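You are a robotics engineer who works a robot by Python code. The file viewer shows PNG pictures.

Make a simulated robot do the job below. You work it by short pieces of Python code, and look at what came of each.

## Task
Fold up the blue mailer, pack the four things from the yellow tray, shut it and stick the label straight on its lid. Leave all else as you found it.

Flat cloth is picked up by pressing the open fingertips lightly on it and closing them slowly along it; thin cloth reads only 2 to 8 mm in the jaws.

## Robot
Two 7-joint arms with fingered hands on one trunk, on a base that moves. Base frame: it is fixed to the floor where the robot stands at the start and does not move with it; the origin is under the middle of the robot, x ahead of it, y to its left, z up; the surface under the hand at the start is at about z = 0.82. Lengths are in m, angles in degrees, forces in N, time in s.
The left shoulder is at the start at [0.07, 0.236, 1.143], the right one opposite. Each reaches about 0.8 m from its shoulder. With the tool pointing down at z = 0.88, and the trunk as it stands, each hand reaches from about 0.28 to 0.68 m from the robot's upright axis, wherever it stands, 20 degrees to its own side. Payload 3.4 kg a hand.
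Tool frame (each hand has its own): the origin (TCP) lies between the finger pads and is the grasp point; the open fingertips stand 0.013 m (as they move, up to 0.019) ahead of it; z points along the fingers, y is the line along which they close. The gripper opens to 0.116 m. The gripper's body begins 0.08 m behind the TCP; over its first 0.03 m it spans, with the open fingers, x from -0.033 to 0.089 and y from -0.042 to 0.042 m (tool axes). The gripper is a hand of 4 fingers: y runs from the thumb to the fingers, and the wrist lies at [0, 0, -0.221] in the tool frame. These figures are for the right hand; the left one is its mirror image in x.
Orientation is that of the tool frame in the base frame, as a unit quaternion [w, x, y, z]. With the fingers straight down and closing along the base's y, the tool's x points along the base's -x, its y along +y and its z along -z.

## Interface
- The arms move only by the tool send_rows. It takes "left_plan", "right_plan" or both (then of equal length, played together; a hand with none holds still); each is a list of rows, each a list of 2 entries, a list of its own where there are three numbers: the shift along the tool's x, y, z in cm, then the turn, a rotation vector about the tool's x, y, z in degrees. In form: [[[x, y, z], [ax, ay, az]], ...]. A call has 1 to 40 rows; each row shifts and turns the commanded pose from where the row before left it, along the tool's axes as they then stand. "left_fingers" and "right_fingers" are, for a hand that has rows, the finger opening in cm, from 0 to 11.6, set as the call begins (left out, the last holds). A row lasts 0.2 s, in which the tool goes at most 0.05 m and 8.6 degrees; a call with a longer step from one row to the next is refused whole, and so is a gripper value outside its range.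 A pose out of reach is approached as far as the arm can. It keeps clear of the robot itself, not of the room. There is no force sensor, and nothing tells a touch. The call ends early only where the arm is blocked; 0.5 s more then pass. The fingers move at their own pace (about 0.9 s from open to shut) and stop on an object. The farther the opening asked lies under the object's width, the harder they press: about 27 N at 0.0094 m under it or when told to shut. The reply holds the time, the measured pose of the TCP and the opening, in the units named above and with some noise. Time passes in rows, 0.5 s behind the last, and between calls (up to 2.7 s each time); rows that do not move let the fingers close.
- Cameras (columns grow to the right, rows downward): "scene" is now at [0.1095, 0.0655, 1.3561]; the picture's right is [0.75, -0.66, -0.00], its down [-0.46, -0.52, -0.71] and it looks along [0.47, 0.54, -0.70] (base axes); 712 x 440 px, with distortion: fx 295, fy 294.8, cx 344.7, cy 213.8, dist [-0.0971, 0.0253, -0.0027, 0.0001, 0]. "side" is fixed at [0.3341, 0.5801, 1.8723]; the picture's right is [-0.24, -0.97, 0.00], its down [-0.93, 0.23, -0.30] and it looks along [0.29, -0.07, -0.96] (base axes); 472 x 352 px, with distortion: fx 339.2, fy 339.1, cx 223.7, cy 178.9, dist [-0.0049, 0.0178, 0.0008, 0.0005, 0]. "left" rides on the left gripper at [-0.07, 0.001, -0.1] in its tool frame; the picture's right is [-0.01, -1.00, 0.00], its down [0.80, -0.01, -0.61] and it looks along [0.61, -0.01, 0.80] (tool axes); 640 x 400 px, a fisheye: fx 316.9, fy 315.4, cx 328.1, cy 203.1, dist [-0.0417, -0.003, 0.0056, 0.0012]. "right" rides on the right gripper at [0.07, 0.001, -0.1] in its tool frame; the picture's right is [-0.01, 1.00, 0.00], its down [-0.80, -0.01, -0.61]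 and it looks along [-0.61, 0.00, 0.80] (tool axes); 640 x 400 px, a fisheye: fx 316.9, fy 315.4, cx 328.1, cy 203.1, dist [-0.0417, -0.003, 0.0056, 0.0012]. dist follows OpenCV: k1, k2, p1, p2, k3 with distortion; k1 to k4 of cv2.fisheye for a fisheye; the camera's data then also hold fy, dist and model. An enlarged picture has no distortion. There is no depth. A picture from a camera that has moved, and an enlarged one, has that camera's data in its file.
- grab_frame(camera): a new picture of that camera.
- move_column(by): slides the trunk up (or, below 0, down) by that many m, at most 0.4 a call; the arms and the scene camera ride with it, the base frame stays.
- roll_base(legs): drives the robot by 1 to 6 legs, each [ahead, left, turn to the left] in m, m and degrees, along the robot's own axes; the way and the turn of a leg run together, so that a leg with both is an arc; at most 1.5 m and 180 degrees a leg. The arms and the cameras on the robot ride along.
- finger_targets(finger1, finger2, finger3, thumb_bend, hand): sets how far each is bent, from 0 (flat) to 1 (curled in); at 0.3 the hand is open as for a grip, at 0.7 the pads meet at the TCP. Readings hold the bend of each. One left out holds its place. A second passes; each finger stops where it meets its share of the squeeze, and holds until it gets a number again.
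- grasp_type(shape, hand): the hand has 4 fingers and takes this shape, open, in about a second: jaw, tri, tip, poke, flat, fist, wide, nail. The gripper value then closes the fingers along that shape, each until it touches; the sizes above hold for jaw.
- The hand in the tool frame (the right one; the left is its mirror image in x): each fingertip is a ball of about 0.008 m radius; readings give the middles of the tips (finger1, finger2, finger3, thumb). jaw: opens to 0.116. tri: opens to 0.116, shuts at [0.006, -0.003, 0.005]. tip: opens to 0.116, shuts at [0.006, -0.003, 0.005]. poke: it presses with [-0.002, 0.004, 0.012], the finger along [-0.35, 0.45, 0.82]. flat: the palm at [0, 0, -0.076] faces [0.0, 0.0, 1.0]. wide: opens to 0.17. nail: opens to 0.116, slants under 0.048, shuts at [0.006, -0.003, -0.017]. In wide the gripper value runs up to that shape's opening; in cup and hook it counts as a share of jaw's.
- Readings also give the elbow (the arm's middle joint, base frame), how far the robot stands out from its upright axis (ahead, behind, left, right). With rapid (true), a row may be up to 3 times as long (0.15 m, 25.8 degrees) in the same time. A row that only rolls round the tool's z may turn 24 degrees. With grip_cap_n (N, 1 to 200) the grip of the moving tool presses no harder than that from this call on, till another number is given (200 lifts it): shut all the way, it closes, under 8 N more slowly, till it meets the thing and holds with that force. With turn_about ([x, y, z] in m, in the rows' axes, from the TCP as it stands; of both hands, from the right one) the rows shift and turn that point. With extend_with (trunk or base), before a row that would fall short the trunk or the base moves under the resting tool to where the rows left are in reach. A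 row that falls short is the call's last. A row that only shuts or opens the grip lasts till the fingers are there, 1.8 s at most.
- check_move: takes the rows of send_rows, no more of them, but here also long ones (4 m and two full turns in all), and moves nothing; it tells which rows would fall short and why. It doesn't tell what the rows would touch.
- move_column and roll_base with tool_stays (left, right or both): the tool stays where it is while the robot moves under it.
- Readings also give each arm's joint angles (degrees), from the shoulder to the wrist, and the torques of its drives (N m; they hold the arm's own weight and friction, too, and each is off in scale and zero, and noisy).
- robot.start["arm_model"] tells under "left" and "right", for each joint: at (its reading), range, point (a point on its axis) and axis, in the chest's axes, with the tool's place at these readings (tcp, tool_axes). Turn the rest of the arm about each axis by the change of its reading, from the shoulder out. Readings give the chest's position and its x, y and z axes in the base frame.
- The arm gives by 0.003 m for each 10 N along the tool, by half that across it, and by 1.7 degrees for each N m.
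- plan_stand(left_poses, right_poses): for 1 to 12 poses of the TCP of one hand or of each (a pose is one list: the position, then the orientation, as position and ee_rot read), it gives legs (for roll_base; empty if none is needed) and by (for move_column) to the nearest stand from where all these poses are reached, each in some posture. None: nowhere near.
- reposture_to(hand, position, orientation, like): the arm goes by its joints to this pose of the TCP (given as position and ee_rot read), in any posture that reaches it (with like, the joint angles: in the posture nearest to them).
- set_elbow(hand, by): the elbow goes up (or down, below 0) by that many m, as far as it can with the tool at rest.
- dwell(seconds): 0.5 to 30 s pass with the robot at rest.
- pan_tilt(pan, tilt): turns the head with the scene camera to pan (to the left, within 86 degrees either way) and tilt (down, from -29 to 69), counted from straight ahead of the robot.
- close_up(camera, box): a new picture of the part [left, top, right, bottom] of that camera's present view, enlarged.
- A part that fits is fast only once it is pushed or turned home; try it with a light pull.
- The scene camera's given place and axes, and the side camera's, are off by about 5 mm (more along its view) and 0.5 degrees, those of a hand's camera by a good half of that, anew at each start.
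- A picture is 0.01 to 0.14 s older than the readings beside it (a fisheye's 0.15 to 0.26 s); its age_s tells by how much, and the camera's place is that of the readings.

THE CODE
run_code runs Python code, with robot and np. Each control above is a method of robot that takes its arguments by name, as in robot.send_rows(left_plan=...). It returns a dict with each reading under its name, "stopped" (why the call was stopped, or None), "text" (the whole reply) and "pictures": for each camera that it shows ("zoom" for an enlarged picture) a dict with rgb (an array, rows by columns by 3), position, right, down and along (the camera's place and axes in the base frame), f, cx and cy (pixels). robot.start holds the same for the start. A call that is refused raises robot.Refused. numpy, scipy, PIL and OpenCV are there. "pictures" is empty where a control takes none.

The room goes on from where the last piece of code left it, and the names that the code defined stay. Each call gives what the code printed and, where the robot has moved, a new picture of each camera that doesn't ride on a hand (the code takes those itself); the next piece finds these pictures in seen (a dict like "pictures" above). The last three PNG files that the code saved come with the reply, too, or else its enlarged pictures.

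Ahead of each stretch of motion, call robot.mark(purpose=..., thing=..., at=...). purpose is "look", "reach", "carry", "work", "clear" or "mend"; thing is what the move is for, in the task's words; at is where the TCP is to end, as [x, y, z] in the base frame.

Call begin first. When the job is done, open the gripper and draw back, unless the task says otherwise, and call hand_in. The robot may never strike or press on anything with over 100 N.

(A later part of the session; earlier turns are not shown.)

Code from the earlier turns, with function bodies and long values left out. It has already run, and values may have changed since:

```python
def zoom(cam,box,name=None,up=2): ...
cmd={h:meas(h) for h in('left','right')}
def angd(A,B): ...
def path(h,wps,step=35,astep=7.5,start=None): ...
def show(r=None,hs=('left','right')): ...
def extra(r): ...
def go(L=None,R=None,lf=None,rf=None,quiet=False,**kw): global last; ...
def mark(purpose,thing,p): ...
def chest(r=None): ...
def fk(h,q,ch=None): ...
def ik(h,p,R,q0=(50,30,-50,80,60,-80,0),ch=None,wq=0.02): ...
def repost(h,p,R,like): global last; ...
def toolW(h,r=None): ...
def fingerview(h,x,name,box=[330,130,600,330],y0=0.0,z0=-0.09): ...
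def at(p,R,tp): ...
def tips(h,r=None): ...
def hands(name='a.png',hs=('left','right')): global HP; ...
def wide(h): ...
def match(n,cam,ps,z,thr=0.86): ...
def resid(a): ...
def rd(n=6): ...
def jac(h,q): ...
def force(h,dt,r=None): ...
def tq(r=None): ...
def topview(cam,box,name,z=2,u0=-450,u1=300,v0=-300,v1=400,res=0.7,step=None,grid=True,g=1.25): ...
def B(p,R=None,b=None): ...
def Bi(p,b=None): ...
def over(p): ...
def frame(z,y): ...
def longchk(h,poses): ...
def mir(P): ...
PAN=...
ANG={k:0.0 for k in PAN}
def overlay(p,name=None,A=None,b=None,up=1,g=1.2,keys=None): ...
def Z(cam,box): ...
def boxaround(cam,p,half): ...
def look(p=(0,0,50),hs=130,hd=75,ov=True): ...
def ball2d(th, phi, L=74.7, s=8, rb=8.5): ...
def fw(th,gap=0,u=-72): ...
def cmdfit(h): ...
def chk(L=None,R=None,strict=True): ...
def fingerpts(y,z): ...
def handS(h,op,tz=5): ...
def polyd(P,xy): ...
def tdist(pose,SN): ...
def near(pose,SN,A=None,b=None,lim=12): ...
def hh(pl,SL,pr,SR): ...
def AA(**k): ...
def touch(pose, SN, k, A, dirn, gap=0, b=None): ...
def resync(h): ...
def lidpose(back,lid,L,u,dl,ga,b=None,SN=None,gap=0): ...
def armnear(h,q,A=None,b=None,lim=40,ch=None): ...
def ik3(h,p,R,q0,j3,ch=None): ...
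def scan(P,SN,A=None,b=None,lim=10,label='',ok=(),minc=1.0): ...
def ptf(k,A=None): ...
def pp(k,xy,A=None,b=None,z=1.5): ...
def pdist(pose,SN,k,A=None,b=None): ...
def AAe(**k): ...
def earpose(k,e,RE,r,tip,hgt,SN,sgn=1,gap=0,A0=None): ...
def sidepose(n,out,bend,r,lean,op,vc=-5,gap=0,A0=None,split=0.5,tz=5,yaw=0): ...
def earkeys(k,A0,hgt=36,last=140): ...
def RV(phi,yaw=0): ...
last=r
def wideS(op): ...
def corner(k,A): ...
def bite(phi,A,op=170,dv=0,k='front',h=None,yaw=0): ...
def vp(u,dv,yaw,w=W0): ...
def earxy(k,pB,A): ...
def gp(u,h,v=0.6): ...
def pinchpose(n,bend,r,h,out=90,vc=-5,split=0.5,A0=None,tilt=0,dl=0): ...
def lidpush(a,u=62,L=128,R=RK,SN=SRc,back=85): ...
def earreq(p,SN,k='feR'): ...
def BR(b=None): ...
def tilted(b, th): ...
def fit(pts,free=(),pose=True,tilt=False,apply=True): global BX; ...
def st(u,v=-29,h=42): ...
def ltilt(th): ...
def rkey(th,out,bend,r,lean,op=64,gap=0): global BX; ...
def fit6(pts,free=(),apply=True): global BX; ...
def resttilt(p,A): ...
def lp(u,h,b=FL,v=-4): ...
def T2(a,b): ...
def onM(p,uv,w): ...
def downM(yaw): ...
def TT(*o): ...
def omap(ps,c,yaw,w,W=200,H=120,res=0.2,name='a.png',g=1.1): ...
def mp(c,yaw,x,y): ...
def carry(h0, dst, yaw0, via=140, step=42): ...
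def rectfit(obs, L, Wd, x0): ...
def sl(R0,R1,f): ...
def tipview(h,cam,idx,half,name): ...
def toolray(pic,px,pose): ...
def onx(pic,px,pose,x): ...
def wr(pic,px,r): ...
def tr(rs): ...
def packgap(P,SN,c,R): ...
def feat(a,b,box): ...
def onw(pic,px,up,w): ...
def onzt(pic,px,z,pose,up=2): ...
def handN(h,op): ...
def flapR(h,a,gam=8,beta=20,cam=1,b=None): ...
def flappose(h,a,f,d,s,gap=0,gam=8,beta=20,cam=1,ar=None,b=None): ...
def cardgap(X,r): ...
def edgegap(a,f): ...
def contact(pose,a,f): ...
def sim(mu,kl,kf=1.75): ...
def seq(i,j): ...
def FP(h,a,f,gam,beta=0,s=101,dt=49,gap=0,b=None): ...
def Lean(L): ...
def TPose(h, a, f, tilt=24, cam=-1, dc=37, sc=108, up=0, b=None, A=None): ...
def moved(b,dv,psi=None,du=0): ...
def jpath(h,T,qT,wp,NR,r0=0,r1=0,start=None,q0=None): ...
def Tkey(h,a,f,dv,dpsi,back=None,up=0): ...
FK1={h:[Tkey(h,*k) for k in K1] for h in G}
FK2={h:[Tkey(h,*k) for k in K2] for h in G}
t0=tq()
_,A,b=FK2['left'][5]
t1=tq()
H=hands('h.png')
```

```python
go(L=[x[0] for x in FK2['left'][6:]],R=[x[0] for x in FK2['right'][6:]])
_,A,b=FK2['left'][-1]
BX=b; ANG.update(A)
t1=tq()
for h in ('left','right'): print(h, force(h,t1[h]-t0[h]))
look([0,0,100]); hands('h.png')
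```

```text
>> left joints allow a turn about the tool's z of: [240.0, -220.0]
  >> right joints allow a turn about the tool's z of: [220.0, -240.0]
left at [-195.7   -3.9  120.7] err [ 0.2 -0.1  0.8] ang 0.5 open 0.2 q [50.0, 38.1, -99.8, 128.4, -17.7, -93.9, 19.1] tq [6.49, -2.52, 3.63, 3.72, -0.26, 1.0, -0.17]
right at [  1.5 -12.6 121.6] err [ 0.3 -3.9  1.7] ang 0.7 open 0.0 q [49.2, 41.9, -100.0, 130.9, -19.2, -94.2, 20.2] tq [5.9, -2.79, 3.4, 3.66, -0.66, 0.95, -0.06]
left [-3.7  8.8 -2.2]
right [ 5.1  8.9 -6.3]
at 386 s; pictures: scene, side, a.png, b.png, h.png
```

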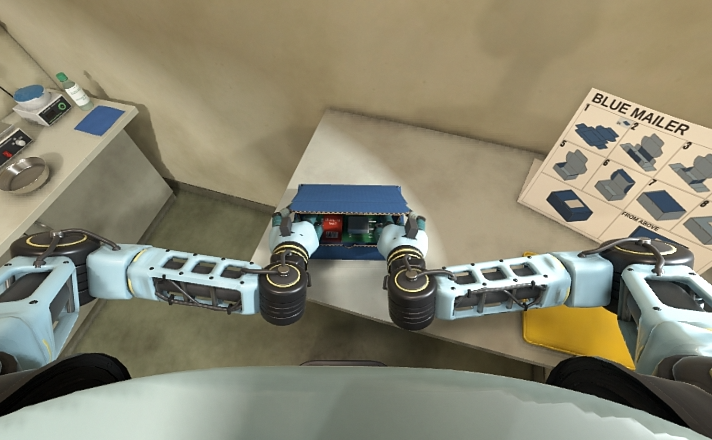

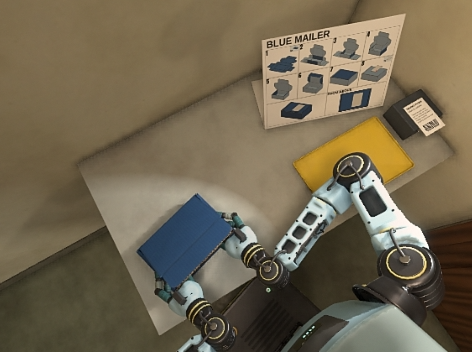

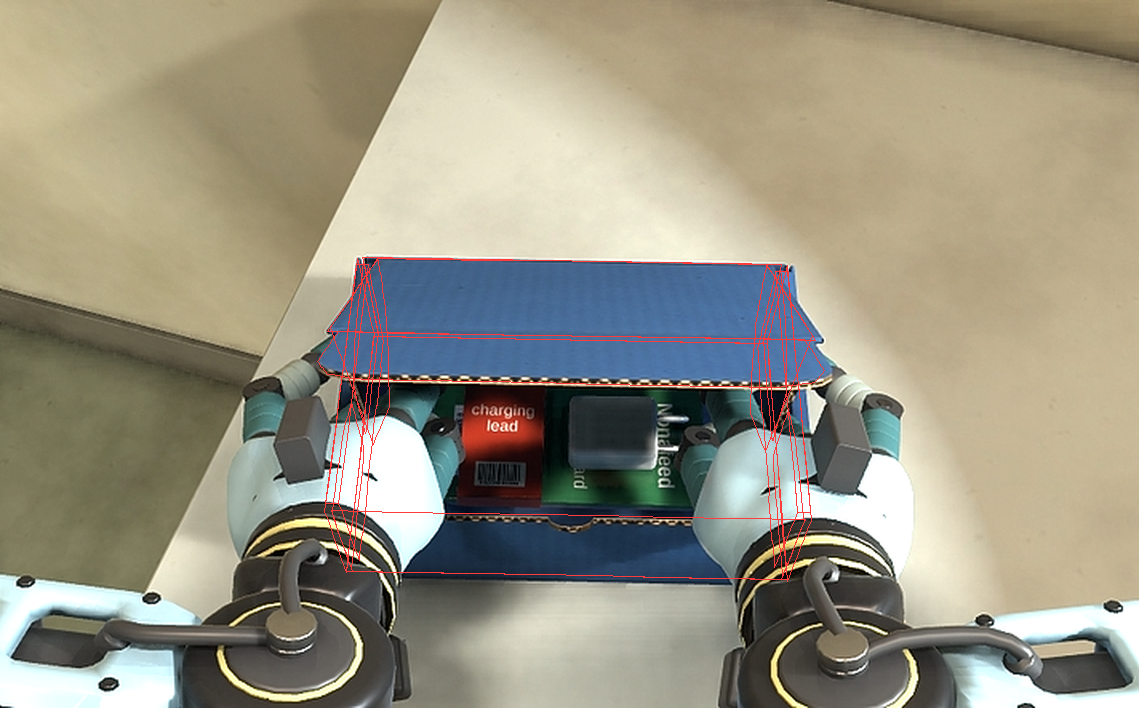

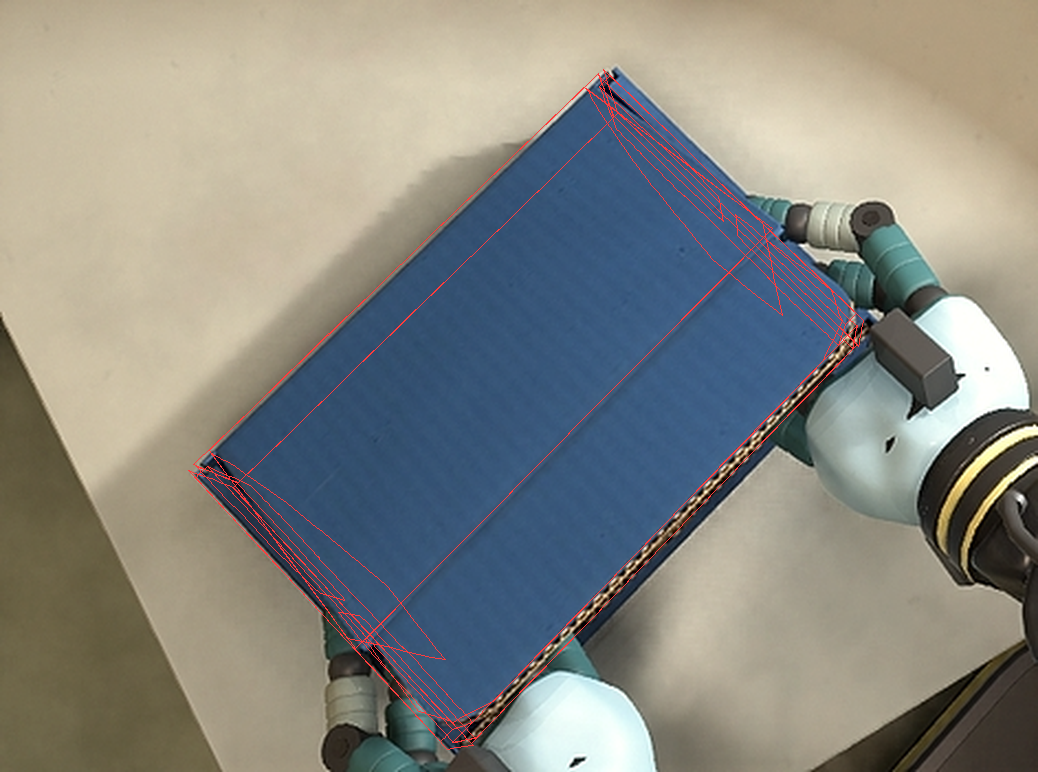

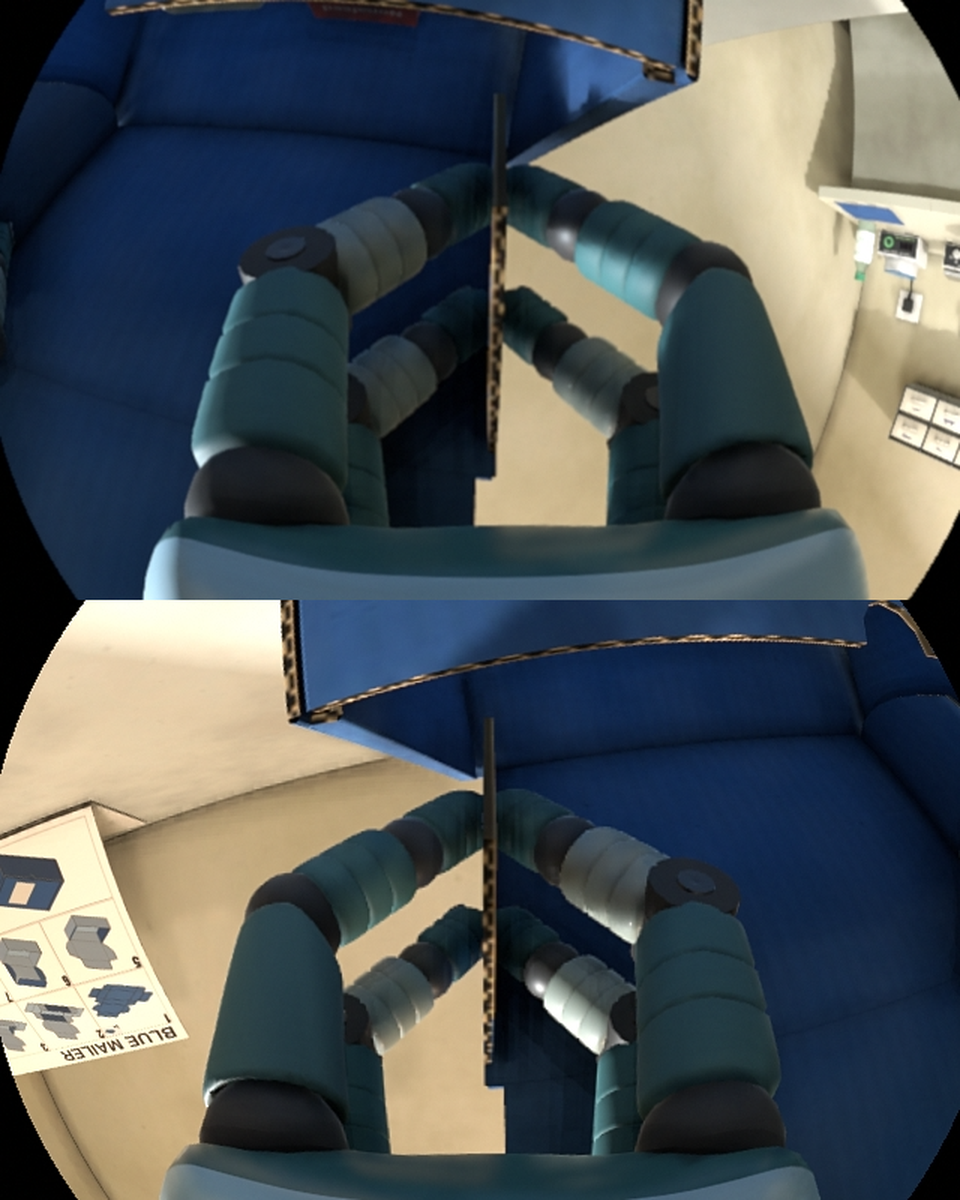

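```python
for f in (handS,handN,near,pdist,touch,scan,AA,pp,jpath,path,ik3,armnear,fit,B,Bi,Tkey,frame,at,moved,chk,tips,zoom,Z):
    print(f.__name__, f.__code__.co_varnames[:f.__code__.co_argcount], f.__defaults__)
S=handN('left',62)
print(type(S), len(S))
try:
    for x in S: print(np.shape(x))
except Exception as e: print(e)
```

```text
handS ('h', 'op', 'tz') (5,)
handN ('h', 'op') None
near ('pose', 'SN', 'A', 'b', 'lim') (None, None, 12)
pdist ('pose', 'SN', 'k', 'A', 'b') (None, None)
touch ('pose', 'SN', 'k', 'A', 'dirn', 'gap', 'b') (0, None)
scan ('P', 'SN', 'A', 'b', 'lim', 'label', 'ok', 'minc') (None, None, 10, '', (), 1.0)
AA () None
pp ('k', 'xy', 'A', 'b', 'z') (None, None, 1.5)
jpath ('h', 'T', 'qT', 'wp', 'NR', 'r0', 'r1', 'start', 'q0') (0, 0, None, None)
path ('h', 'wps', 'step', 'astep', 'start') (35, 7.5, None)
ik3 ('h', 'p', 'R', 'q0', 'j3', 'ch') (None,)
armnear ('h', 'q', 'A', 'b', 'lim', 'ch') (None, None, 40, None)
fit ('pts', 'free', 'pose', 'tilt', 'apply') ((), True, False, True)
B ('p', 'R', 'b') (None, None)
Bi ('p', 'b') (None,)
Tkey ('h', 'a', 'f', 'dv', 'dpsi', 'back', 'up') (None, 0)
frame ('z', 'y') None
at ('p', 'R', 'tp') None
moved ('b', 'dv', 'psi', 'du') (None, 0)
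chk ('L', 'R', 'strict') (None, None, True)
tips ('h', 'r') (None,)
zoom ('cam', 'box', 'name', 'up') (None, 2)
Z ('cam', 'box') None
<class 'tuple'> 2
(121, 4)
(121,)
at 386 s; pictures: none, as the robot has not moved
```

```python
from PIL import Image, ImageDraw
def prof(SN,sel=None):
    S,N=SN
    return S,N
S,N=handN('left',62)
for s,n in zip(S,N):
    if s[0]>0 and s[1]<0 and s[2]>-90: print(n,np.round(s,1))
print(set(N))
im=Image.new('RGB',(1200,500),'white'); d=ImageDraw.Draw(im)
for i,op in enumerate((0,62,116)):
    S,N=handN('left',op)
    for s in S:
        x=200+400*i+s[1]*2.3; y=400+s[2]*2.3; r=s[3]*2.3
        d.ellipse([x-r,y-r,x+r,y+r],outline='black')
im.save('p.png')
```

```text
f3.0 [ 19. -25. -82.  10.]
f3.1 [ 19.  -29.9 -74.9  10. ]
f3.2 [ 19.  -34.7 -67.8  10. ]
f3.3 [ 19.  -39.6 -60.7  10. ]
f3.4 [ 19.  -44.5 -53.6  10. ]
f3.5 [ 19.  -49.3 -46.6  10. ]
f3.6 [ 19.  -54.2 -39.5  10. ]
f3.7 [ 19.  -52.7 -35.    9.4]
f3.8 [ 19.  -51.2 -30.6   9.2]
f3.9 [ 19.  -49.7 -26.1   9. ]
f3.10 [ 19.  -48.1 -21.7   8.9]
f3.11 [ 19.  -46.6 -17.2   8.8]
f3.12 [ 19.  -45.1 -12.8   8.6]
f3.13 [ 19.  -43.6  -8.3   8.4]
f3.14 [ 19.  -42.   -3.9   8.3]
f3.15 [ 19.  -40.5   0.6   8.2]
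f3.16 [ 19. -39.   5.   8.]
palm [ 21. -30. -88.  12.]
palm [ 21. -10. -88.  12.]
f3.nail [ 16.  -44.7  15.    1.5]
f3.nail [ 22.  -44.7  15.    1.5]
{'f2.16', 'f3.7', 'f2.1', 'flange', 'f2.15', 'f2.nail', 'f1.11', 'f1.16', 'f2.7', 'f3.4', 'th.6', 'f1.4', 'f1.1', 'th.1', 'th.13', 'f3.1', 'f3.6', 'f1.9', 'f1.5', 'f3.13', 'f2.3', 'f1.2', 'f2.10', 'th.nail', 'th.4', 'f1.3', 'f1.0', 'th.3', 'palm', 'th.14', 'f3.12', 'th.15', 'f3.nail', 'f3.2', 'f1.13', 'f2.2', 'f1.nail', 'f2.5', 'f3.14', 'f3.5', 'th.2', 'f1.8', 'f1.15', 'th.8', 'th.0', 'f2.12', 'f3.15', 'th.5', 'cam', 'f3.9', 'f2.8', 'block', 'f1.12', 'f3.3', 'th.11', 'f1.10', 'f2.4', 'f2.9', 'f3.16', 'th.16', 'th.10', 'th.9', 'f2.13', 'f3.10', 'th.12', 'f2.14', 'f2.11', 'f3.8', 'f2.0', 'f1.7', 'f3.11', 'f1.14', 'f3.0', 'th.7', 'wrist', 'f2.6', 'f1.6'}
at 386 s; pictures: p.png
```

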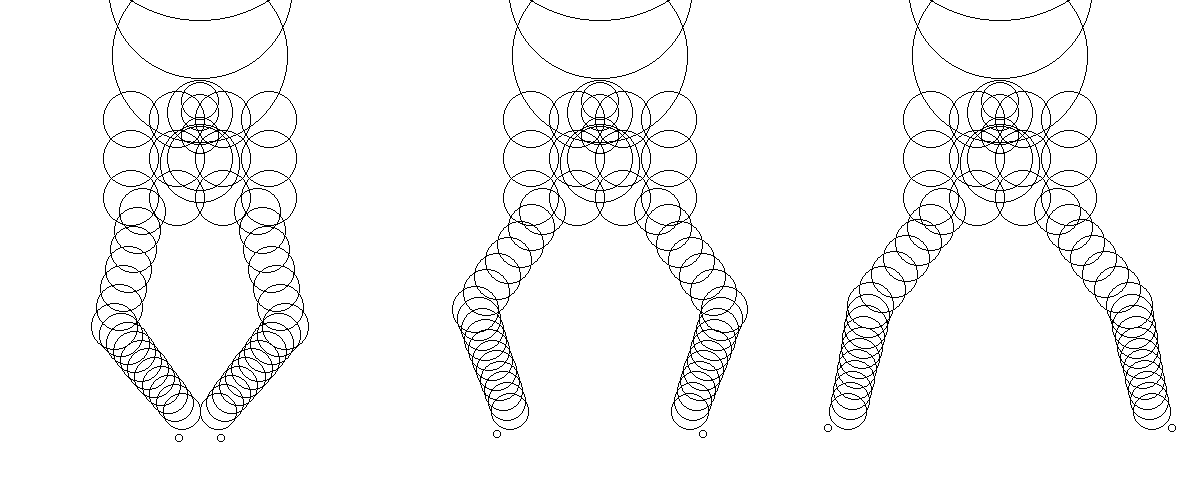

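```python
print(type(PAN['lid']))
for k in ('base','front','back','lid','tuck','flR','spR','spL','outR'):
    print(k, PAN[k] if not isinstance(PAN[k],dict) else {a:(np.round(v,1).tolist() if isinstance(v,(np.ndarray,list)) else v) for a,v in PAN[k].items()})
print(BX,ANG)
for k,xy in (('lid',(106.7,148.8)),('tuck',(0,68.7)),('tuck',(0,0)),('back',(0,75))):
    try: print(k,xy,np.round(Bi(pp(k,xy)),1),np.round(Bi(pp(k,xy,z=0)),1),np.round(Bi(pp(k,xy,z=3)),1))
    except Exception as e: print(e)
```

```text
<class 'tuple'>
base (None, None, None, [(-118, -76), (118, -76), (118, 76), (-118, 76)])
front ('base', (0, -76), (-1, 0, 0), [(-115, -76), (115, -76), (115, -150.7), (-115, -150.7)])
back ('base', (0, 76), (1, 0, 0), [(-115, 76), (115, 76), (115, 151.2), (-115, 151.2)])
lid ('back', (0, 151.2), (1, 0, 0), [(-106.7, 151.2), (106.7, 151.2), (106.7, 300), (-106.7, 300)])
tuck ('lid', (0, 300), (1, 0, 0), [(-102, 300), (102, 300), (102, 346), (95, 362), (80, 368.7), (-80, 368.7), (-95, 362), (-102, 346), (-102, 300)])
flR ('lid', (106.7, 0), (0, -1, 0), [(106.7, 153), (118, 156), (137, 169), (152, 186), (172, 216), (172, 270), (106.7, 293)])
spR ('outR', (193, 0), (0, -1, 0), [(193, -73), (199.4, -73), (199.4, 73), (193, 73)])
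spL ('outL', (-193, 0), (0, 1, 0), [(-193, -73), (-199.4, -73), (-199.4, 73), (-193, 73)])
outR ('base', (118, 0), (0, -1, 0), [(118, -77), (193, -77), (193, 77), (118, 77)])
{'psi': np.float64(-1.4190771664883606), 'th': 0, 'c': array([-96.5512,  27.2201,   0.    ])} {'base': 0.0, 'front': np.float64(89.48257460596287), 'back': 89, 'lid': 51, 'tuck': np.float64(-0.5086511882184068), 'feR': 90, 'beR': 90, 'flR': 102, 'outR': 90, 'spR': 90, 'inR': 90, 'feL': 90, 'beL': 90, 'flL': 102, 'outL': 90, 'spL': 90, 'inL': 90}
lid (106.7, 148.8) [106.7  79.2  75.1] [106.7  80.1  76.3] [106.7  78.2  74. ]
tuck (0, 68.7) [  0.  139.2  22.1] [  0.  140.2  23.2] [ -0.  138.2  21. ]
tuck (0, 0) [  0.  191.4 -22.5] [  0.  192.4 -21.4] [ -0.  190.4 -23.7]
back (0, 75) [-0.  76.   0.5] [ 0.  77.5  0.5] [-0.  74.5  0.5]
at 386 s; pictures: none, as the robot has not moved
```

```python
look([0,0,100],ov=False)
```

```text
at 386 s; pictures: a.png, b.png
```

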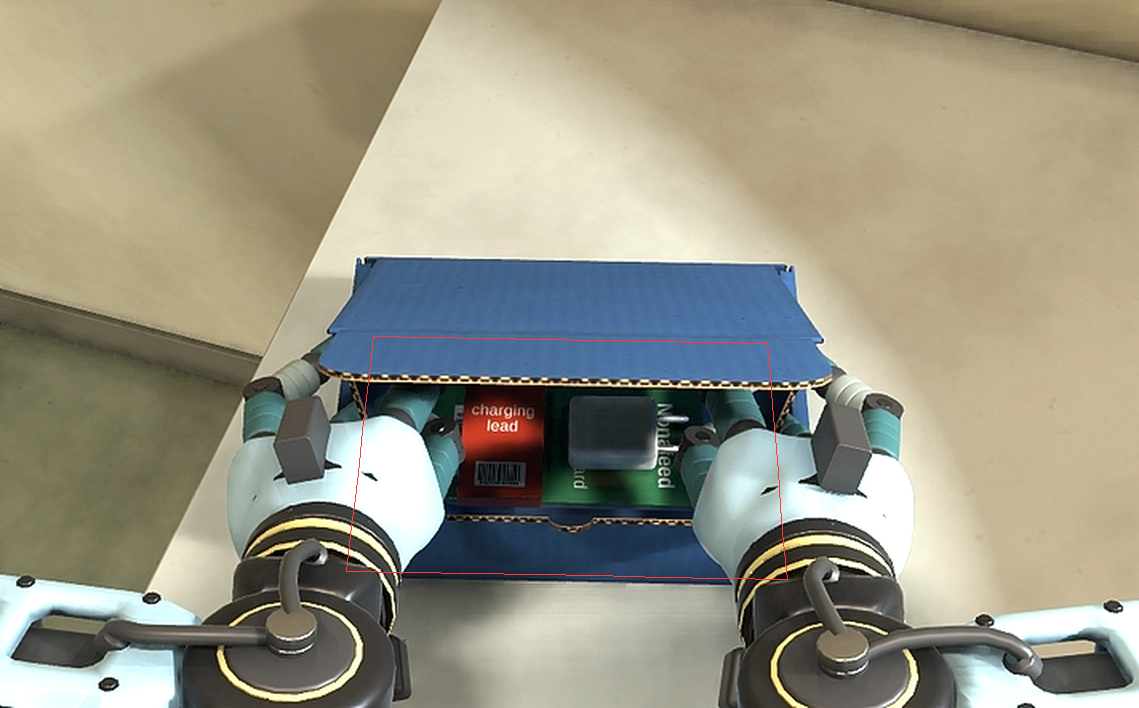

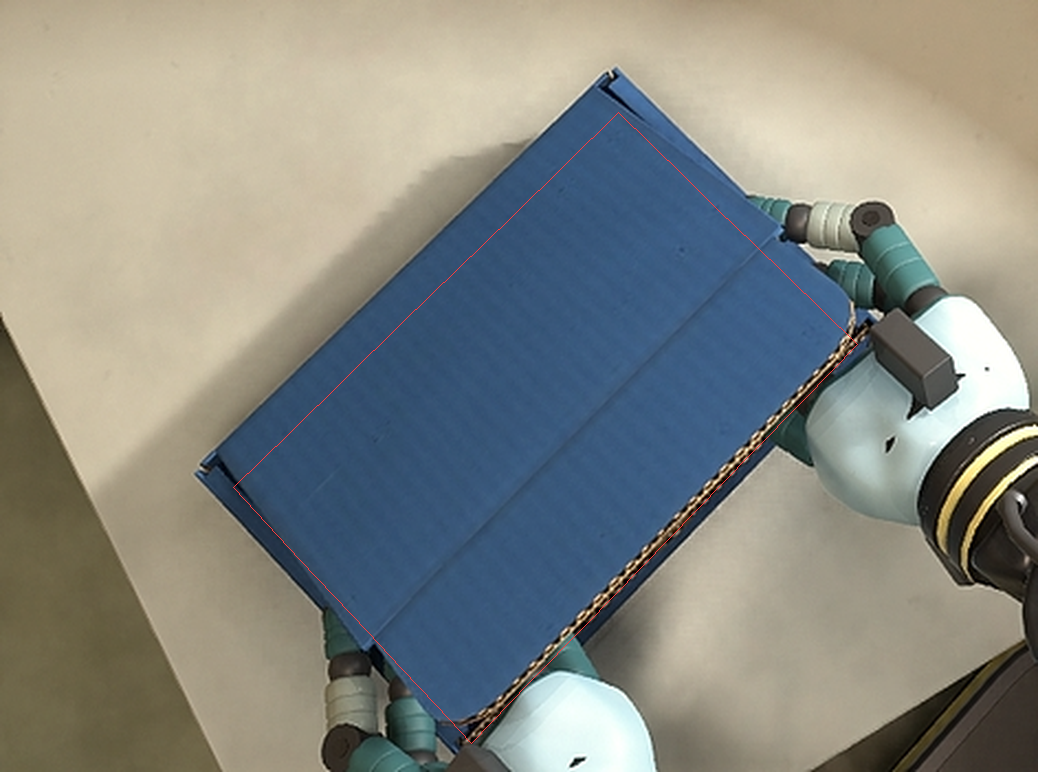

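```python
pts=[('scene','lid',(-106.7,300),(327,332)),('scene','lid',(106.7,300),(823,341)),
('scene','outL',(-193,77),(357,258)),('scene','outR',(193,77),(794,266)),
('scene','front',(0,-76),(569,579)),
('side','lid',(106.7,300),(784,231)),('side','lid',(-106.7,300),(366,650)),
('side','outR',(193,77),(616,68)),('side','outL',(-193,77),(195,474)),('side','outR',(193,-77),(877,319)),
('side','lid',(106.7,151.2),(597,86)),('side','lid',(-106.7,151.2),(220,453))]
Bsave=dict(BX); Asave=dict(ANG)
r=fit(pts,('lid',),True)
print(r); print(BX, ANG['lid'])
look([0,0,100])
```

```text
c [-94.1  24.1   0. ] psi -1.4 th 0.0 {'lid': 50.6} res [2.6 1.2 3.6 2.5 1.4 1.6 0.8 1.6 1.6 2.1 1.7 1.1]
None
{'psi': np.float64(-1.418553147827894), 'th': 0, 'c': array([-94.1243,  24.1225,   0.    ])} 50.57818649954834
at 386 s; pictures: a.png, b.png
```

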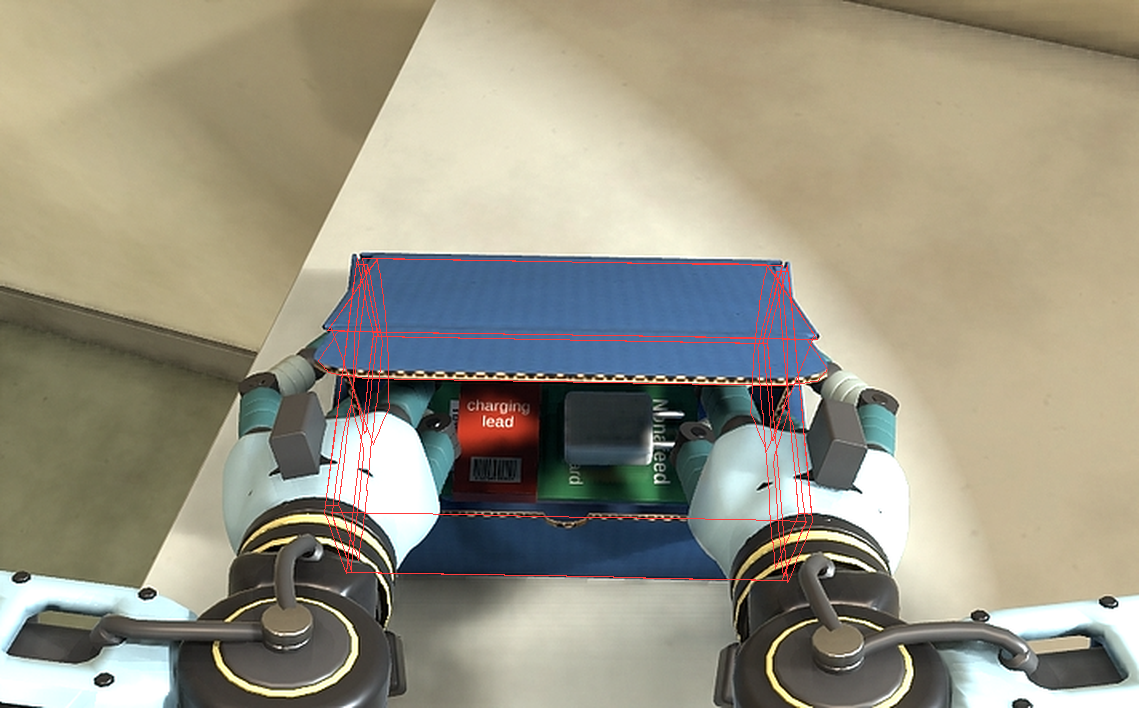

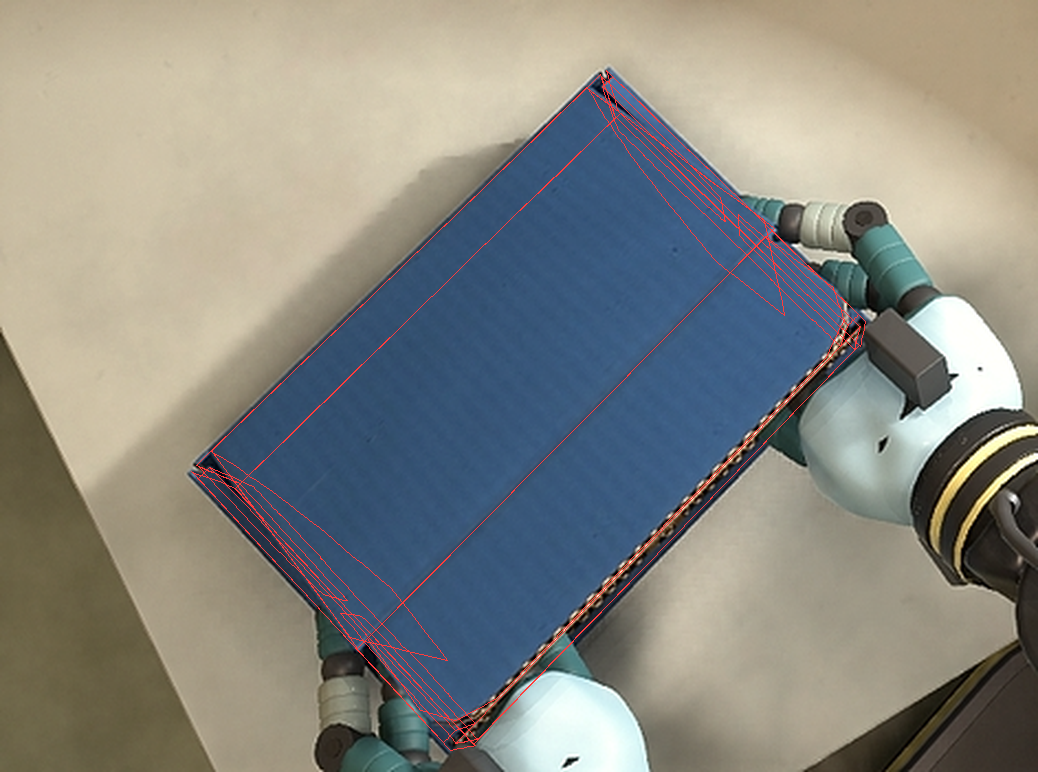

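```python
def Rax(ax,side=0):
    a=np.radians(ax); z=np.array([0,np.cos(a),np.sin(a)]); x=np.array([1.,0,0]); y=np.cross(z,x)
    R=np.c_[x,y,z]
    if side:
        s=np.radians(side); Rv=np.array([[np.cos(s),0,np.sin(s)],[0,1,0],[-np.sin(s),0,np.cos(s)]])  # + : wrist to the right
        R=Rv@R
    return R
p0,R0=cmd['left']
print(np.round(Bi(p0),1)); Rb=BR() if callable(BR) else BR
print(np.round(Rb.T@R0,2))
print(np.round(Bi(cmd['right'][0]),1), np.round(Rb.T@cmd['right'][1],2))
A88=AA(flL=88.5)
for op in (0,20,30,36):
    print(op, near(cmd['left'],handN('left',op),A88,lim=8))
print(last.keys())
```

```text
[-101.1  -30.4  119.9]
[[-0.2   0.98 -0.04]
 [ 0.46  0.13  0.88]
 [ 0.87  0.16 -0.47]]
[ 96.1 -30.4 119.9] [[-0.2  -0.98  0.04]
 [-0.46  0.13  0.88]
 [-0.87  0.16 -0.47]]
0 {'lid': (6.3, 'f2.6'), 'tuck': (6.7, 'f2.6'), 'flL': (-8.2, 'th.15')}
20 {'lid': (4.5, 'f2.16'), 'tuck': (5.4, 'f2.6'), 'flL': (-2.7, 'th.16')}
30 {'lid': (3.5, 'f2.16'), 'tuck': (5.0, 'f2.6'), 'flL': (2.2, 'th.16')}
36 {'lid': (2.9, 'f2.16'), 'tuck': (4.8, 'f2.6'), 'flL': (5.1, 'th.16')}
dict_keys(['stopped', 'text', 'time_s', 'left_position', 'left_ee_rot', 'left_opening', 'left_shape', 'left_bend', 'left_fingertips', 'left_joint angles', 'left_joint torques', 'left_elbow', 'right_position', 'right_ee_rot', 'right_opening', 'right_shape', 'right_bend', 'right_fingertips', 'right_joint angles', 'right_joint torques', 'right_elbow', "left joints allow a turn about the tool's z of", "right joints allow a turn about the tool's z of", 'trunk travel left (down, up)', 'robot x, y, heading', 'stands out', 'chest position', 'chest axes', 'head pan, tilt', 'pictures'])
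at 386 s; pictures: none, as the robot has not moved
```

```python
OPT=58
SNt=handN('left',OPT)
S,N=SNt
iN=[i for i,n in enumerate(N) if n.endswith('nail')]
print([(N[i],np.round(S[i],1).tolist()) for i in iN][:8])
# front finger = +y side (y points to the robot)
nailF=np.array([0,max(S[i][1] for i in iN),S[iN[0]][2]])
def AT(al,th): return AA(lid=180-ANG['back']-al,tuck=th,flL=88.5,flR=88.5)
def tuckpose(al,th,ax,e=61,gap=0,u=0,b=None):
    A=AT(al,th)
    q=pp('tuck',(u,300+e),A,b,0); n=q-pp('tuck',(u,300+e),A,b,3); n/=np.linalg.norm(n)
    _,R=B([0,0,0],Rax(ax),b)
    p=q+n*1.5-R@nailF
    ps=(p,R)
    d=pdist(ps,SNt,'tuck',A,b)
    d=d[0] if isinstance(d,tuple) else d
    return (p+n*(gap-d),R),A
for al,th,ax in [(40.4,0,272),(39,15,274),(38,30,277),(37,45,281),(36,60,287),(35,75,293),(34,90,298),(32,103,301),(30,109,302),(27,109,302)]:
    ps,A=tuckpose(al,th,ax)
    print(al,th,ax,np.round(Bi(ps[0]),1),'tip',np.round(Bi(pp('tuck',(0,368.7),A,None,0)),1)[1:],near(ps,SNt,A,lim=25))
```

```text
[('f1.nail', [-22.0, 42.4, 15.1, 1.5]), ('f1.nail', [-16.0, 42.4, 15.1, 1.5]), ('f2.nail', [16.0, 42.4, 15.1, 1.5]), ('f2.nail', [22.0, 42.4, 15.1, 1.5]), ('f3.nail', [16.0, -42.4, 15.1, 1.5]), ('f3.nail', [22.0, -42.4, 15.1, 1.5]), ('th.nail', [-22.0, -42.4, 15.1, 1.5]), ('th.nail', [-16.0, -42.4, 15.1, 1.5])]
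40.4 0 272 [  0.  -38.6 231.5] tip [-87.3 218.8] {'tuck': (0.0, 'f1.nail')}
39 15 274 [ -0.  -51.6 215.9] tip [-100.5  199.6] {'tuck': (0.0, 'f1.nail')}
38 30 277 [ -0.  -59.7 199.9] tip [-107.8  179.3] {'tuck': (0.0, 'f1.nail')}
37 45 281 [  0.  -63.6 183.6] tip [-109.8  158.2] {'lid': (15.3, 'f3.16'), 'tuck': (0.0, 'f1.nail')}
36 60 287 [  0.  -63.9 168.9] tip [-106.4  137.6] {'lid': (8.7, 'f3.16'), 'tuck': (0.0, 'f1.nail')}
35 75 293 [ -0.  -60.1 155.6] tip [-98.2 119. ] {'lid': (5.1, 'f3.16'), 'tuck': (0.0, 'f1.nail')}
34 90 298 [ -0.  -52.4 144.3] tip [-85.7 103.8] {'lid': (4.4, 'f3.16'), 'tuck': (-0.0, 'f1.16')}
32 103 301 [  0.  -45.1 134.4] tip [-72.7  91.1] {'front': (21.9, 'f1.nail'), 'lid': (5.2, 'f3.16'), 'tuck': (-0.0, 'f1.16')}
30 109 302 [ -0.  -41.7 127.8] tip [-66.1  83.9] {'front': (15.7, 'f1.nail'), 'lid': (5.6, 'f3.16'), 'tuck': (-0.0, 'f1.16')}
27 109 302 [ -0.  -42.9 120.1] tip [-66.3  76.4] {'front': (8.1, 'f1.nail'), 'lid': (3.8, 'f3.16'), 'tuck': (0.0, 'f1.16')}
at 386 s; pictures: none, as the robot has not moved
```

```python
A0=AT(40.4,-0.5)
p0,R0=cmd['left']
TL0,_=tuckpose(40.4,-0.5,272,e=61,gap=4)
z0=R0[:,2]; x0=R0[:,0]
print(angd(R0,TL0[1]))
wa=[(p0-z0*30-x0*0,R0),(p0-z0*64-x0*2,R0)]
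La=[(p0,R0)]+path('left',wa,step=32)
scan(La,handN('left',32),A0,label='La',lim=8)
P2=B([-190,-86,152]); P3=B([-192,-72,215]); P4=B([-140,-55,268]); P5=B([-40,-36,258])
f=[0.08,0.3,0.62,0.95]
wb=[(P2,sl(R0,TL0[1],f[0]),45),(P3,sl(R0,TL0[1],f[1]),45),(P4,sl(R0,TL0[1],f[2]),45),(P5,sl(R0,TL0[1],f[3]),45),(TL0[0]+np.array([0,3,12]),TL0[1],30),(TL0[0],TL0[1],12)]
Lb=path('left',wb,start=La[-1],astep=8.3)
print(len(La),len(Lb))
scan(Lb[:3],handN('left',40),A0,label='Lb0',lim=12)
scan(Lb[2:],handN('left',58),A0,label='Lb',lim=14)
print(chk(L=La+Lb))
```

```text
114.80614545100872
La {'lid': (3.3, 'f2.16', 0), 'tuck': (4.9, 'f2.6', 0), 'flL': (3.2, 'th.16', 0)}
4 21
Lb0 {}
Lb {'tuck': (4.0, 'f1.nail', 18)}
25 rows: left hand would fall short: row 6, 7, 8, 9, 10, 11, 12, 13, 14, 15, 16, 17 (row 6: joint 4 at its end (1 is at the shoulder); short by 0.029 m and 3.0 degrees; another posture of the arm reaches the last pose; with extend_with the robot looks for a place from which the rows are in reach)
Traceback (most recent call last):
  File "code214", line 17, in <module>
    print(chk(L=La+Lb))
          ~~~^^^^^^^^^
  File "code28", line 16, in chk
    if strict and not ok: raise RuntimeError('not in reach')
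                          ^^^^^^^^^^^^^^^^^^^^^^^^^^^^^^^^^^
RuntimeError: not in reach
at 386 s; pictures: scene, side
```

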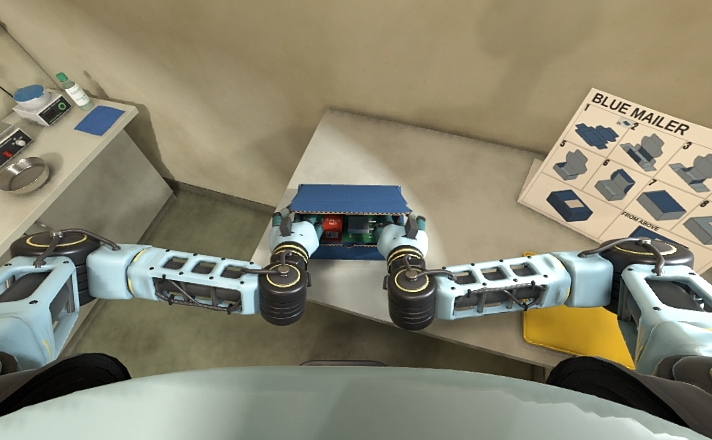

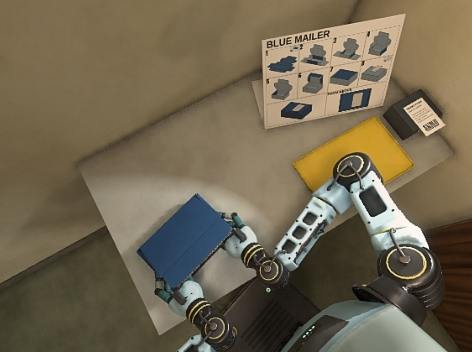

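```python
from scipy.spatial.transform import Rotation as Rot
SH={'left':np.array([-348,-368,421.]),'right':np.array([127,-371,421.])}
def wd(h,ps): return np.linalg.norm(ps[0]-221*ps[1][:,2]-SH[h])
def Rpr(h,pitch,roll):
    # pitch below horizontal (pointing back), roll 0: camera down/front, 90: camera outward
    R=Rax(360-pitch)
    s=1 if h=='left' else -1
    best=None
    for sg in (1,-1):
        Rr=R@Rot.from_euler('z',sg*90,degrees=True).as_matrix()
        cam=(-Rr[:,0] if h=='left' else Rr[:,0])
        dn=np.array([0,-np.sin(np.radians(pitch)),-np.cos(np.radians(pitch))])
        if cam@dn>0.9: best=sg
    return R@Rot.from_euler('z',best*(90-roll),degrees=True).as_matrix()
print(angd(B([0,0,0],Rpr('left',28,0))[1],R0), angd(B([0,0,0],Rpr('left',28,-13))[1],R0),angd(B([0,0,0],Rpr('left',28,13))[1],R0))
ks=[((-93,-108,152),41,-8),((-84,-124,168),57,0),((-70,-128,208),72,12),((-50,-108,250),82,38),((-15,-58,258),89,76)]
wb=[B(p,Rpr('left',a,r))+(45,) for p,a,r in ks]+[(TL0[0]+np.array([0,0,10]),TL0[1],30),(TL0[0],TL0[1],12)]
Lb=path('left',wb,start=La[-1],astep=8.3)
print(len(Lb),[round(wd('left',x)) for x in La+Lb])
scan(Lb[:3],handN('left',36),A0,label='Lb0',lim=20)
scan(Lb[:-2],handN('left',58),A0,label='Lb',lim=20)
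def hh(PL,PR,opL,opR):
    SL=handN('left',opL)[0]; SR=handN('right',opR)[0]
    out=[]
    for a,b in zip(PL,PR):
        X=a[0]+SL[:,:3]@a[1].T; Y=b[0]+SR[:,:3]@b[1].T
        out.append(round((np.linalg.norm(X[:,None]-Y[None],axis=2)-SL[:,3][:,None]-SR[:,3][None]).min()))
    return out
print(hh(Lb,[cmd['right']]*len(Lb),58,0))
print(chk(L=La+Lb,strict=False))
```

```text
11.99966317398758 2.790988175431542 24.862436392165048
20 [303, 280, 268, 257, 242, 231, 227, 228, 232, 239, 251, 267, 280, 295, 311, 328, 343, 360, 376, 394, 411, 422, 433, 432]
Lb0 {}
Lb {'tuck': (2.2, 'f3.nail', 8)}
[74, 73, 71, 71, 71, 65, 60, 57, 58, 60, 64, 64, 60, 57, 56, 56, 58, 54, 52, 45]
24 rows: left hand would fall short: row 7, 8, 10 (row 7: joint 4 at its end (1 is at the shoulder); short by 0.007 m and 4.0 degrees; another posture of the arm reaches the last pose; with extend_with the robot looks for a place from which the rows are in reach)
False
at 386 s; pictures: scene, side
```

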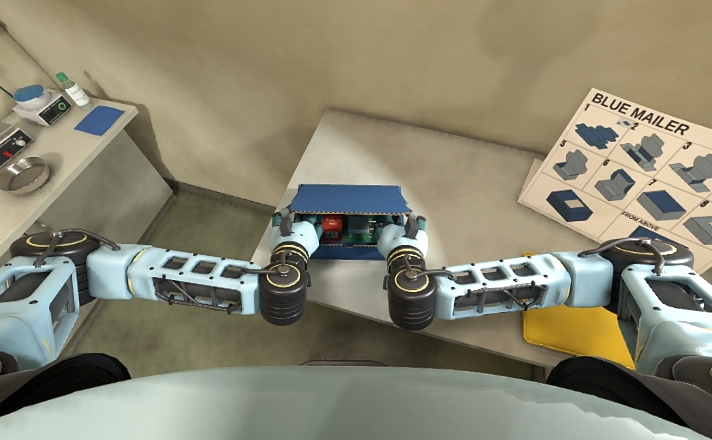

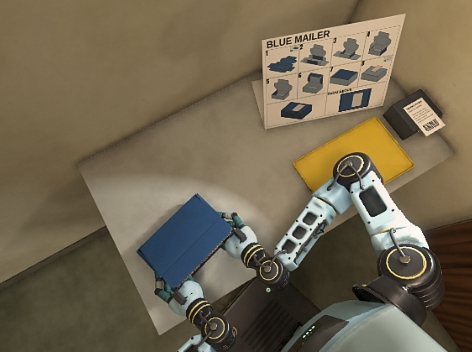

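```python
ks=[((-80,-103,146),41,-10),((-66,-120,160),58,-4),((-52,-131,205),74,6),((-38,-118,252),84,32),((-12,-62,262),89,74)]
wb=[B(p,Rpr('left',a,r))+(45,) for p,a,r in ks]+[(TL0[0]+np.array([0,0,10]),TL0[1],30),(TL0[0],TL0[1],12)]
Lb=path('left',wb,start=La[-1],astep=8.3)
print(len(Lb),[round(wd('left',x)) for x in La+Lb])
scan(Lb[:5],handN('left',32),A0,label='Lb0',lim=25)
scan(Lb[3:-2],handN('left',58),A0,label='Lb',lim=25)
print(hh(Lb,[cmd['right']]*len(Lb),58,0))
print(chk(L=La+Lb,strict=False))
```

```text
21 [303, 280, 268, 257, 249, 246, 243, 245, 251, 257, 268, 282, 293, 305, 319, 333, 345, 358, 371, 384, 397, 410, 422, 433, 432]
Lb0 {'tuck': (23.2, 'f2.6', 0)}
Lb {'tuck': (-0.6, 'f3.nail', 6)}
Traceback (most recent call last):
  File "code216", line 7, in <module>
    scan(Lb[3:-2],handN('left',58),A0,label='Lb',lim=25)
    ~~~~^^^^^^^^^^^^^^^^^^^^^^^^^^^^^^^^^^^^^^^^^^^^^^^^
  File "code45", line 10, in scan
    if bad: raise RuntimeError('would touch %s'%bad)
            ^^^^^^^^^^^^^^^^^^^^^^^^^^^^^^^^^^^^^^^^
RuntimeError: would touch {'tuck': (-0.6, 'f3.nail', 6)}
at 386 s; pictures: none, as the robot has not moved
```

```python
ks=[((-80,-103,146),41,-10),((-66,-122,160),59,-5),((-52,-143,205),77,2),((-38,-130,256),86,28),((-12,-66,264),90,72)]
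wb=[B(p,Rpr('left',a,r))+(45,) for p,a,r in ks]+[(TL0[0]+np.array([0,0,10]),TL0[1],30),(TL0[0],TL0[1],12)]
Lb=path('left',wb,start=La[-1],astep=8.3)
print(len(Lb),[round(wd('left',x)) for x in La+Lb])
scan(Lb[:5],handN('left',32),A0,label='Lb0',lim=25)
scan(Lb[3:-2],handN('left',58),A0,label='Lb',lim=25)
scan(Lb[0:3],handN('left',58),A0,label='Lb early open',lim=25)
print(hh(Lb,[cmd['right']]*len(Lb),58,0))
print(chk(L=La+Lb,strict=False))
```

```text
22 [303, 280, 268, 257, 249, 246, 243, 245, 251, 257, 267, 281, 292, 304, 317, 331, 343, 356, 369, 383, 397, 410, 418, 426, 433, 432]
Lb0 {'tuck': (23.2, 'f2.6', 0)}
Lb {'tuck': (12.3, 'f3.nail', 6)}
Lb early open {'tuck': (22.5, 'f2.6', 0)}
[68, 59, 55, 52, 51, 50, 41, 36, 37, 41, 47, 53, 53, 52, 51, 52, 53, 56, 54, 52, 52, 45]
26 rows: every row is in reach
True
at 386 s; pictures: scene, side
```

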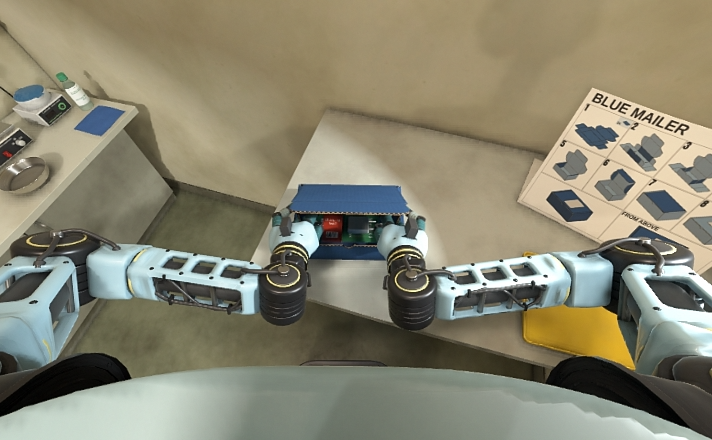

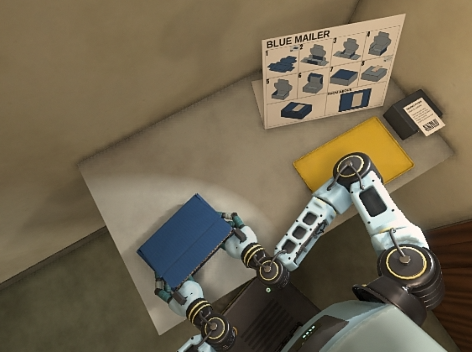

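```python
OPS=100
SNs=handN('right',OPS)
def stoppose(ax=281,side=22,gap=1.0,wtip=58,b=None):
    R=Rax(ax,side)
    tipF=np.array([0,OPS/2+8,4.7])
    p=np.array([0,110,wtip])-R@tipF
    ps=B(p,R,b)
    d=B([0,-1,0],None,b)-B([0,0,0],None,b)
    A=AT(40.4,0)
    for i in range(6):
        nr=near(ps,SNs,A,b,lim=60)
        g=min(nr[k][0] for k in nr if k in('back','lid'))
        ps=(ps[0]+d*(g-gap),ps[1])
    return ps
TS=stoppose()
print(np.round(Bi(TS[0]),1),near(TS,SNs,A0,lim=30),wd('right',TS))
pR,RR=cmd['right']; zr=RR[:,2]; xr=RR[:,0]
Ra=[(pR,RR)]+path('right',[(pR-zr*30,RR),(pR-zr*64+xr*2,RR)],step=32)
scan(Ra,handN('right',32),A0,label='Ra',lim=8)
ks=[((80,-103,146),41,-10),((84,-118,150),61,-5),((150,-108,140),82,6),((205,-30,140),92,36),((190,90,140),92,62)]
wb=[B(p,Rpr('right',a,r))+(48,) for p,a,r in ks]+[(B([95,160,125]),sl(B([0,0,0],Rpr('right',90,75))[1],TS[1],0.6),48),(TS[0]+BR()@np.array([12,12,16]),TS[1],48),(TS[0]+BR()@np.array([0,5,0]),TS[1],20)]
Rb_=path('right',wb,start=Ra[-1],astep=8.3)
print(len(Rb_),[round(wd('right',x)) for x in Ra+Rb_])
print([ (i,near(x,SNs if i>2 else handN('right',60),A0,lim=14)) for i,x in enumerate(Rb_) if near(x,SNs if i>2 else handN('right',60),A0,lim=14)])
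print(hh([TL0]*len(Ra+Rb_),Ra+Rb_,58,100))
for al,th,ax in [(40.4,0,272),(38,30,277),(36,60,287),(30,109,302)]:
    print(hh([tuckpose(al,th,ax)[0]],[TS],58,100))
```

```text
[  5.9 150.   72.5] {'back': (1.0, 'f1.9'), 'lid': (1.1, 'f1.9')} 538.2883572660924
Ra {'lid': (3.3, 'f2.16', 0), 'tuck': (4.9, 'f2.6', 0), 'flR': (-1.8, 'th.16', 0)}
Traceback (most recent call last):
  File "code218", line 20, in <module>
    scan(Ra,handN('right',32),A0,label='Ra',lim=8)
    ~~~~^^^^^^^^^^^^^^^^^^^^^^^^^^^^^^^^^^^^^^^^^^
  File "code45", line 10, in scan
    if bad: raise RuntimeError('would touch %s'%bad)
            ^^^^^^^^^^^^^^^^^^^^^^^^^^^^^^^^^^^^^^^^
RuntimeError: would touch {'flR': (-1.8, 'th.16', 0)}
at 386 s; pictures: none, as the robot has not moved
```

```python
print([near(x,handN('right',40),A0,lim=8) for x in Ra])
ks=[((80,-103,146),41,-10),((84,-118,150),61,-5),((150,-108,140),82,6),((205,-30,140),92,36),((190,90,140),92,62)]
wb=[B(p,Rpr('right',a,r))+(48,) for p,a,r in ks]+[(B([95,160,125]),sl(B([0,0,0],Rpr('right',90,75))[1],TS[1],0.6),48),(TS[0]+BR()@np.array([12,12,16]),TS[1],48),(TS[0]+BR()@np.array([0,5,0]),TS[1],20)]
Rb_=path('right',wb,start=Ra[-1],astep=8.3)
print(len(Rb_),[round(wd('right',x)) for x in Ra+Rb_])
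print([ (i,near(x,SNs if i>2 else handN('right',60),A0,lim=14)) for i,x in enumerate(Rb_) if near(x,SNs if i>2 else handN('right',60),A0,lim=14)])
print(hh([TL0]*len(Ra+Rb_),Ra+Rb_,58,100))
for al,th,ax in [(40.4,0,272),(38,30,277),(36,60,287),(30,109,302)]:
    print(hh([tuckpose(al,th,ax)[0]],[TS],58,100))
print(chk(R=Ra+Rb_,strict=False))
```

```text
[{'lid': (2.4, 'f2.16'), 'tuck': (4.7, 'f2.6'), 'flR': (2.1, 'th.16')}, {'flR': (6.2, 'th.16')}, {}, {}]
24 [294, 271, 259, 248, 238, 232, 228, 228, 234, 238, 251, 271, 294, 319, 346, 373, 403, 433, 463, 493, 501, 511, 522, 535, 537, 542, 542, 543]
[(7, {'tuck': (13.7, 'f2.3')}), (8, {'tuck': (9.9, 'f2.4')}), (9, {'tuck': (12.5, 'f2.6')}), (22, {'back': (11.0, 'f1.11'), 'lid': (11.3, 'f1.10')}), (23, {'back': (5.7, 'f1.9'), 'lid': (6.0, 'f1.9')})]
[45, 31, 28, 29, 30, 32, 33, 33, 34, 39, 52, 69, 69, 71, 79, 91, 93, 101, 114, 125, 115, 109, 107, 109, 89, 66, 59, 52]
[50]
[74]
[91]
[78]
28 rows: right hand would fall short: row 6, 7, 8, 9, 10, 11, 12, 13, 14, 15, 16, 17, 18, 19, 20 (row 6: joint 4 at its end (1 is at the shoulder); short by 0.005 m and 3.0 degrees; another posture of the arm reaches the last pose; with extend_with the robot looks for a place from which the rows are in reach)
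False
at 386 s; pictures: scene, side
```

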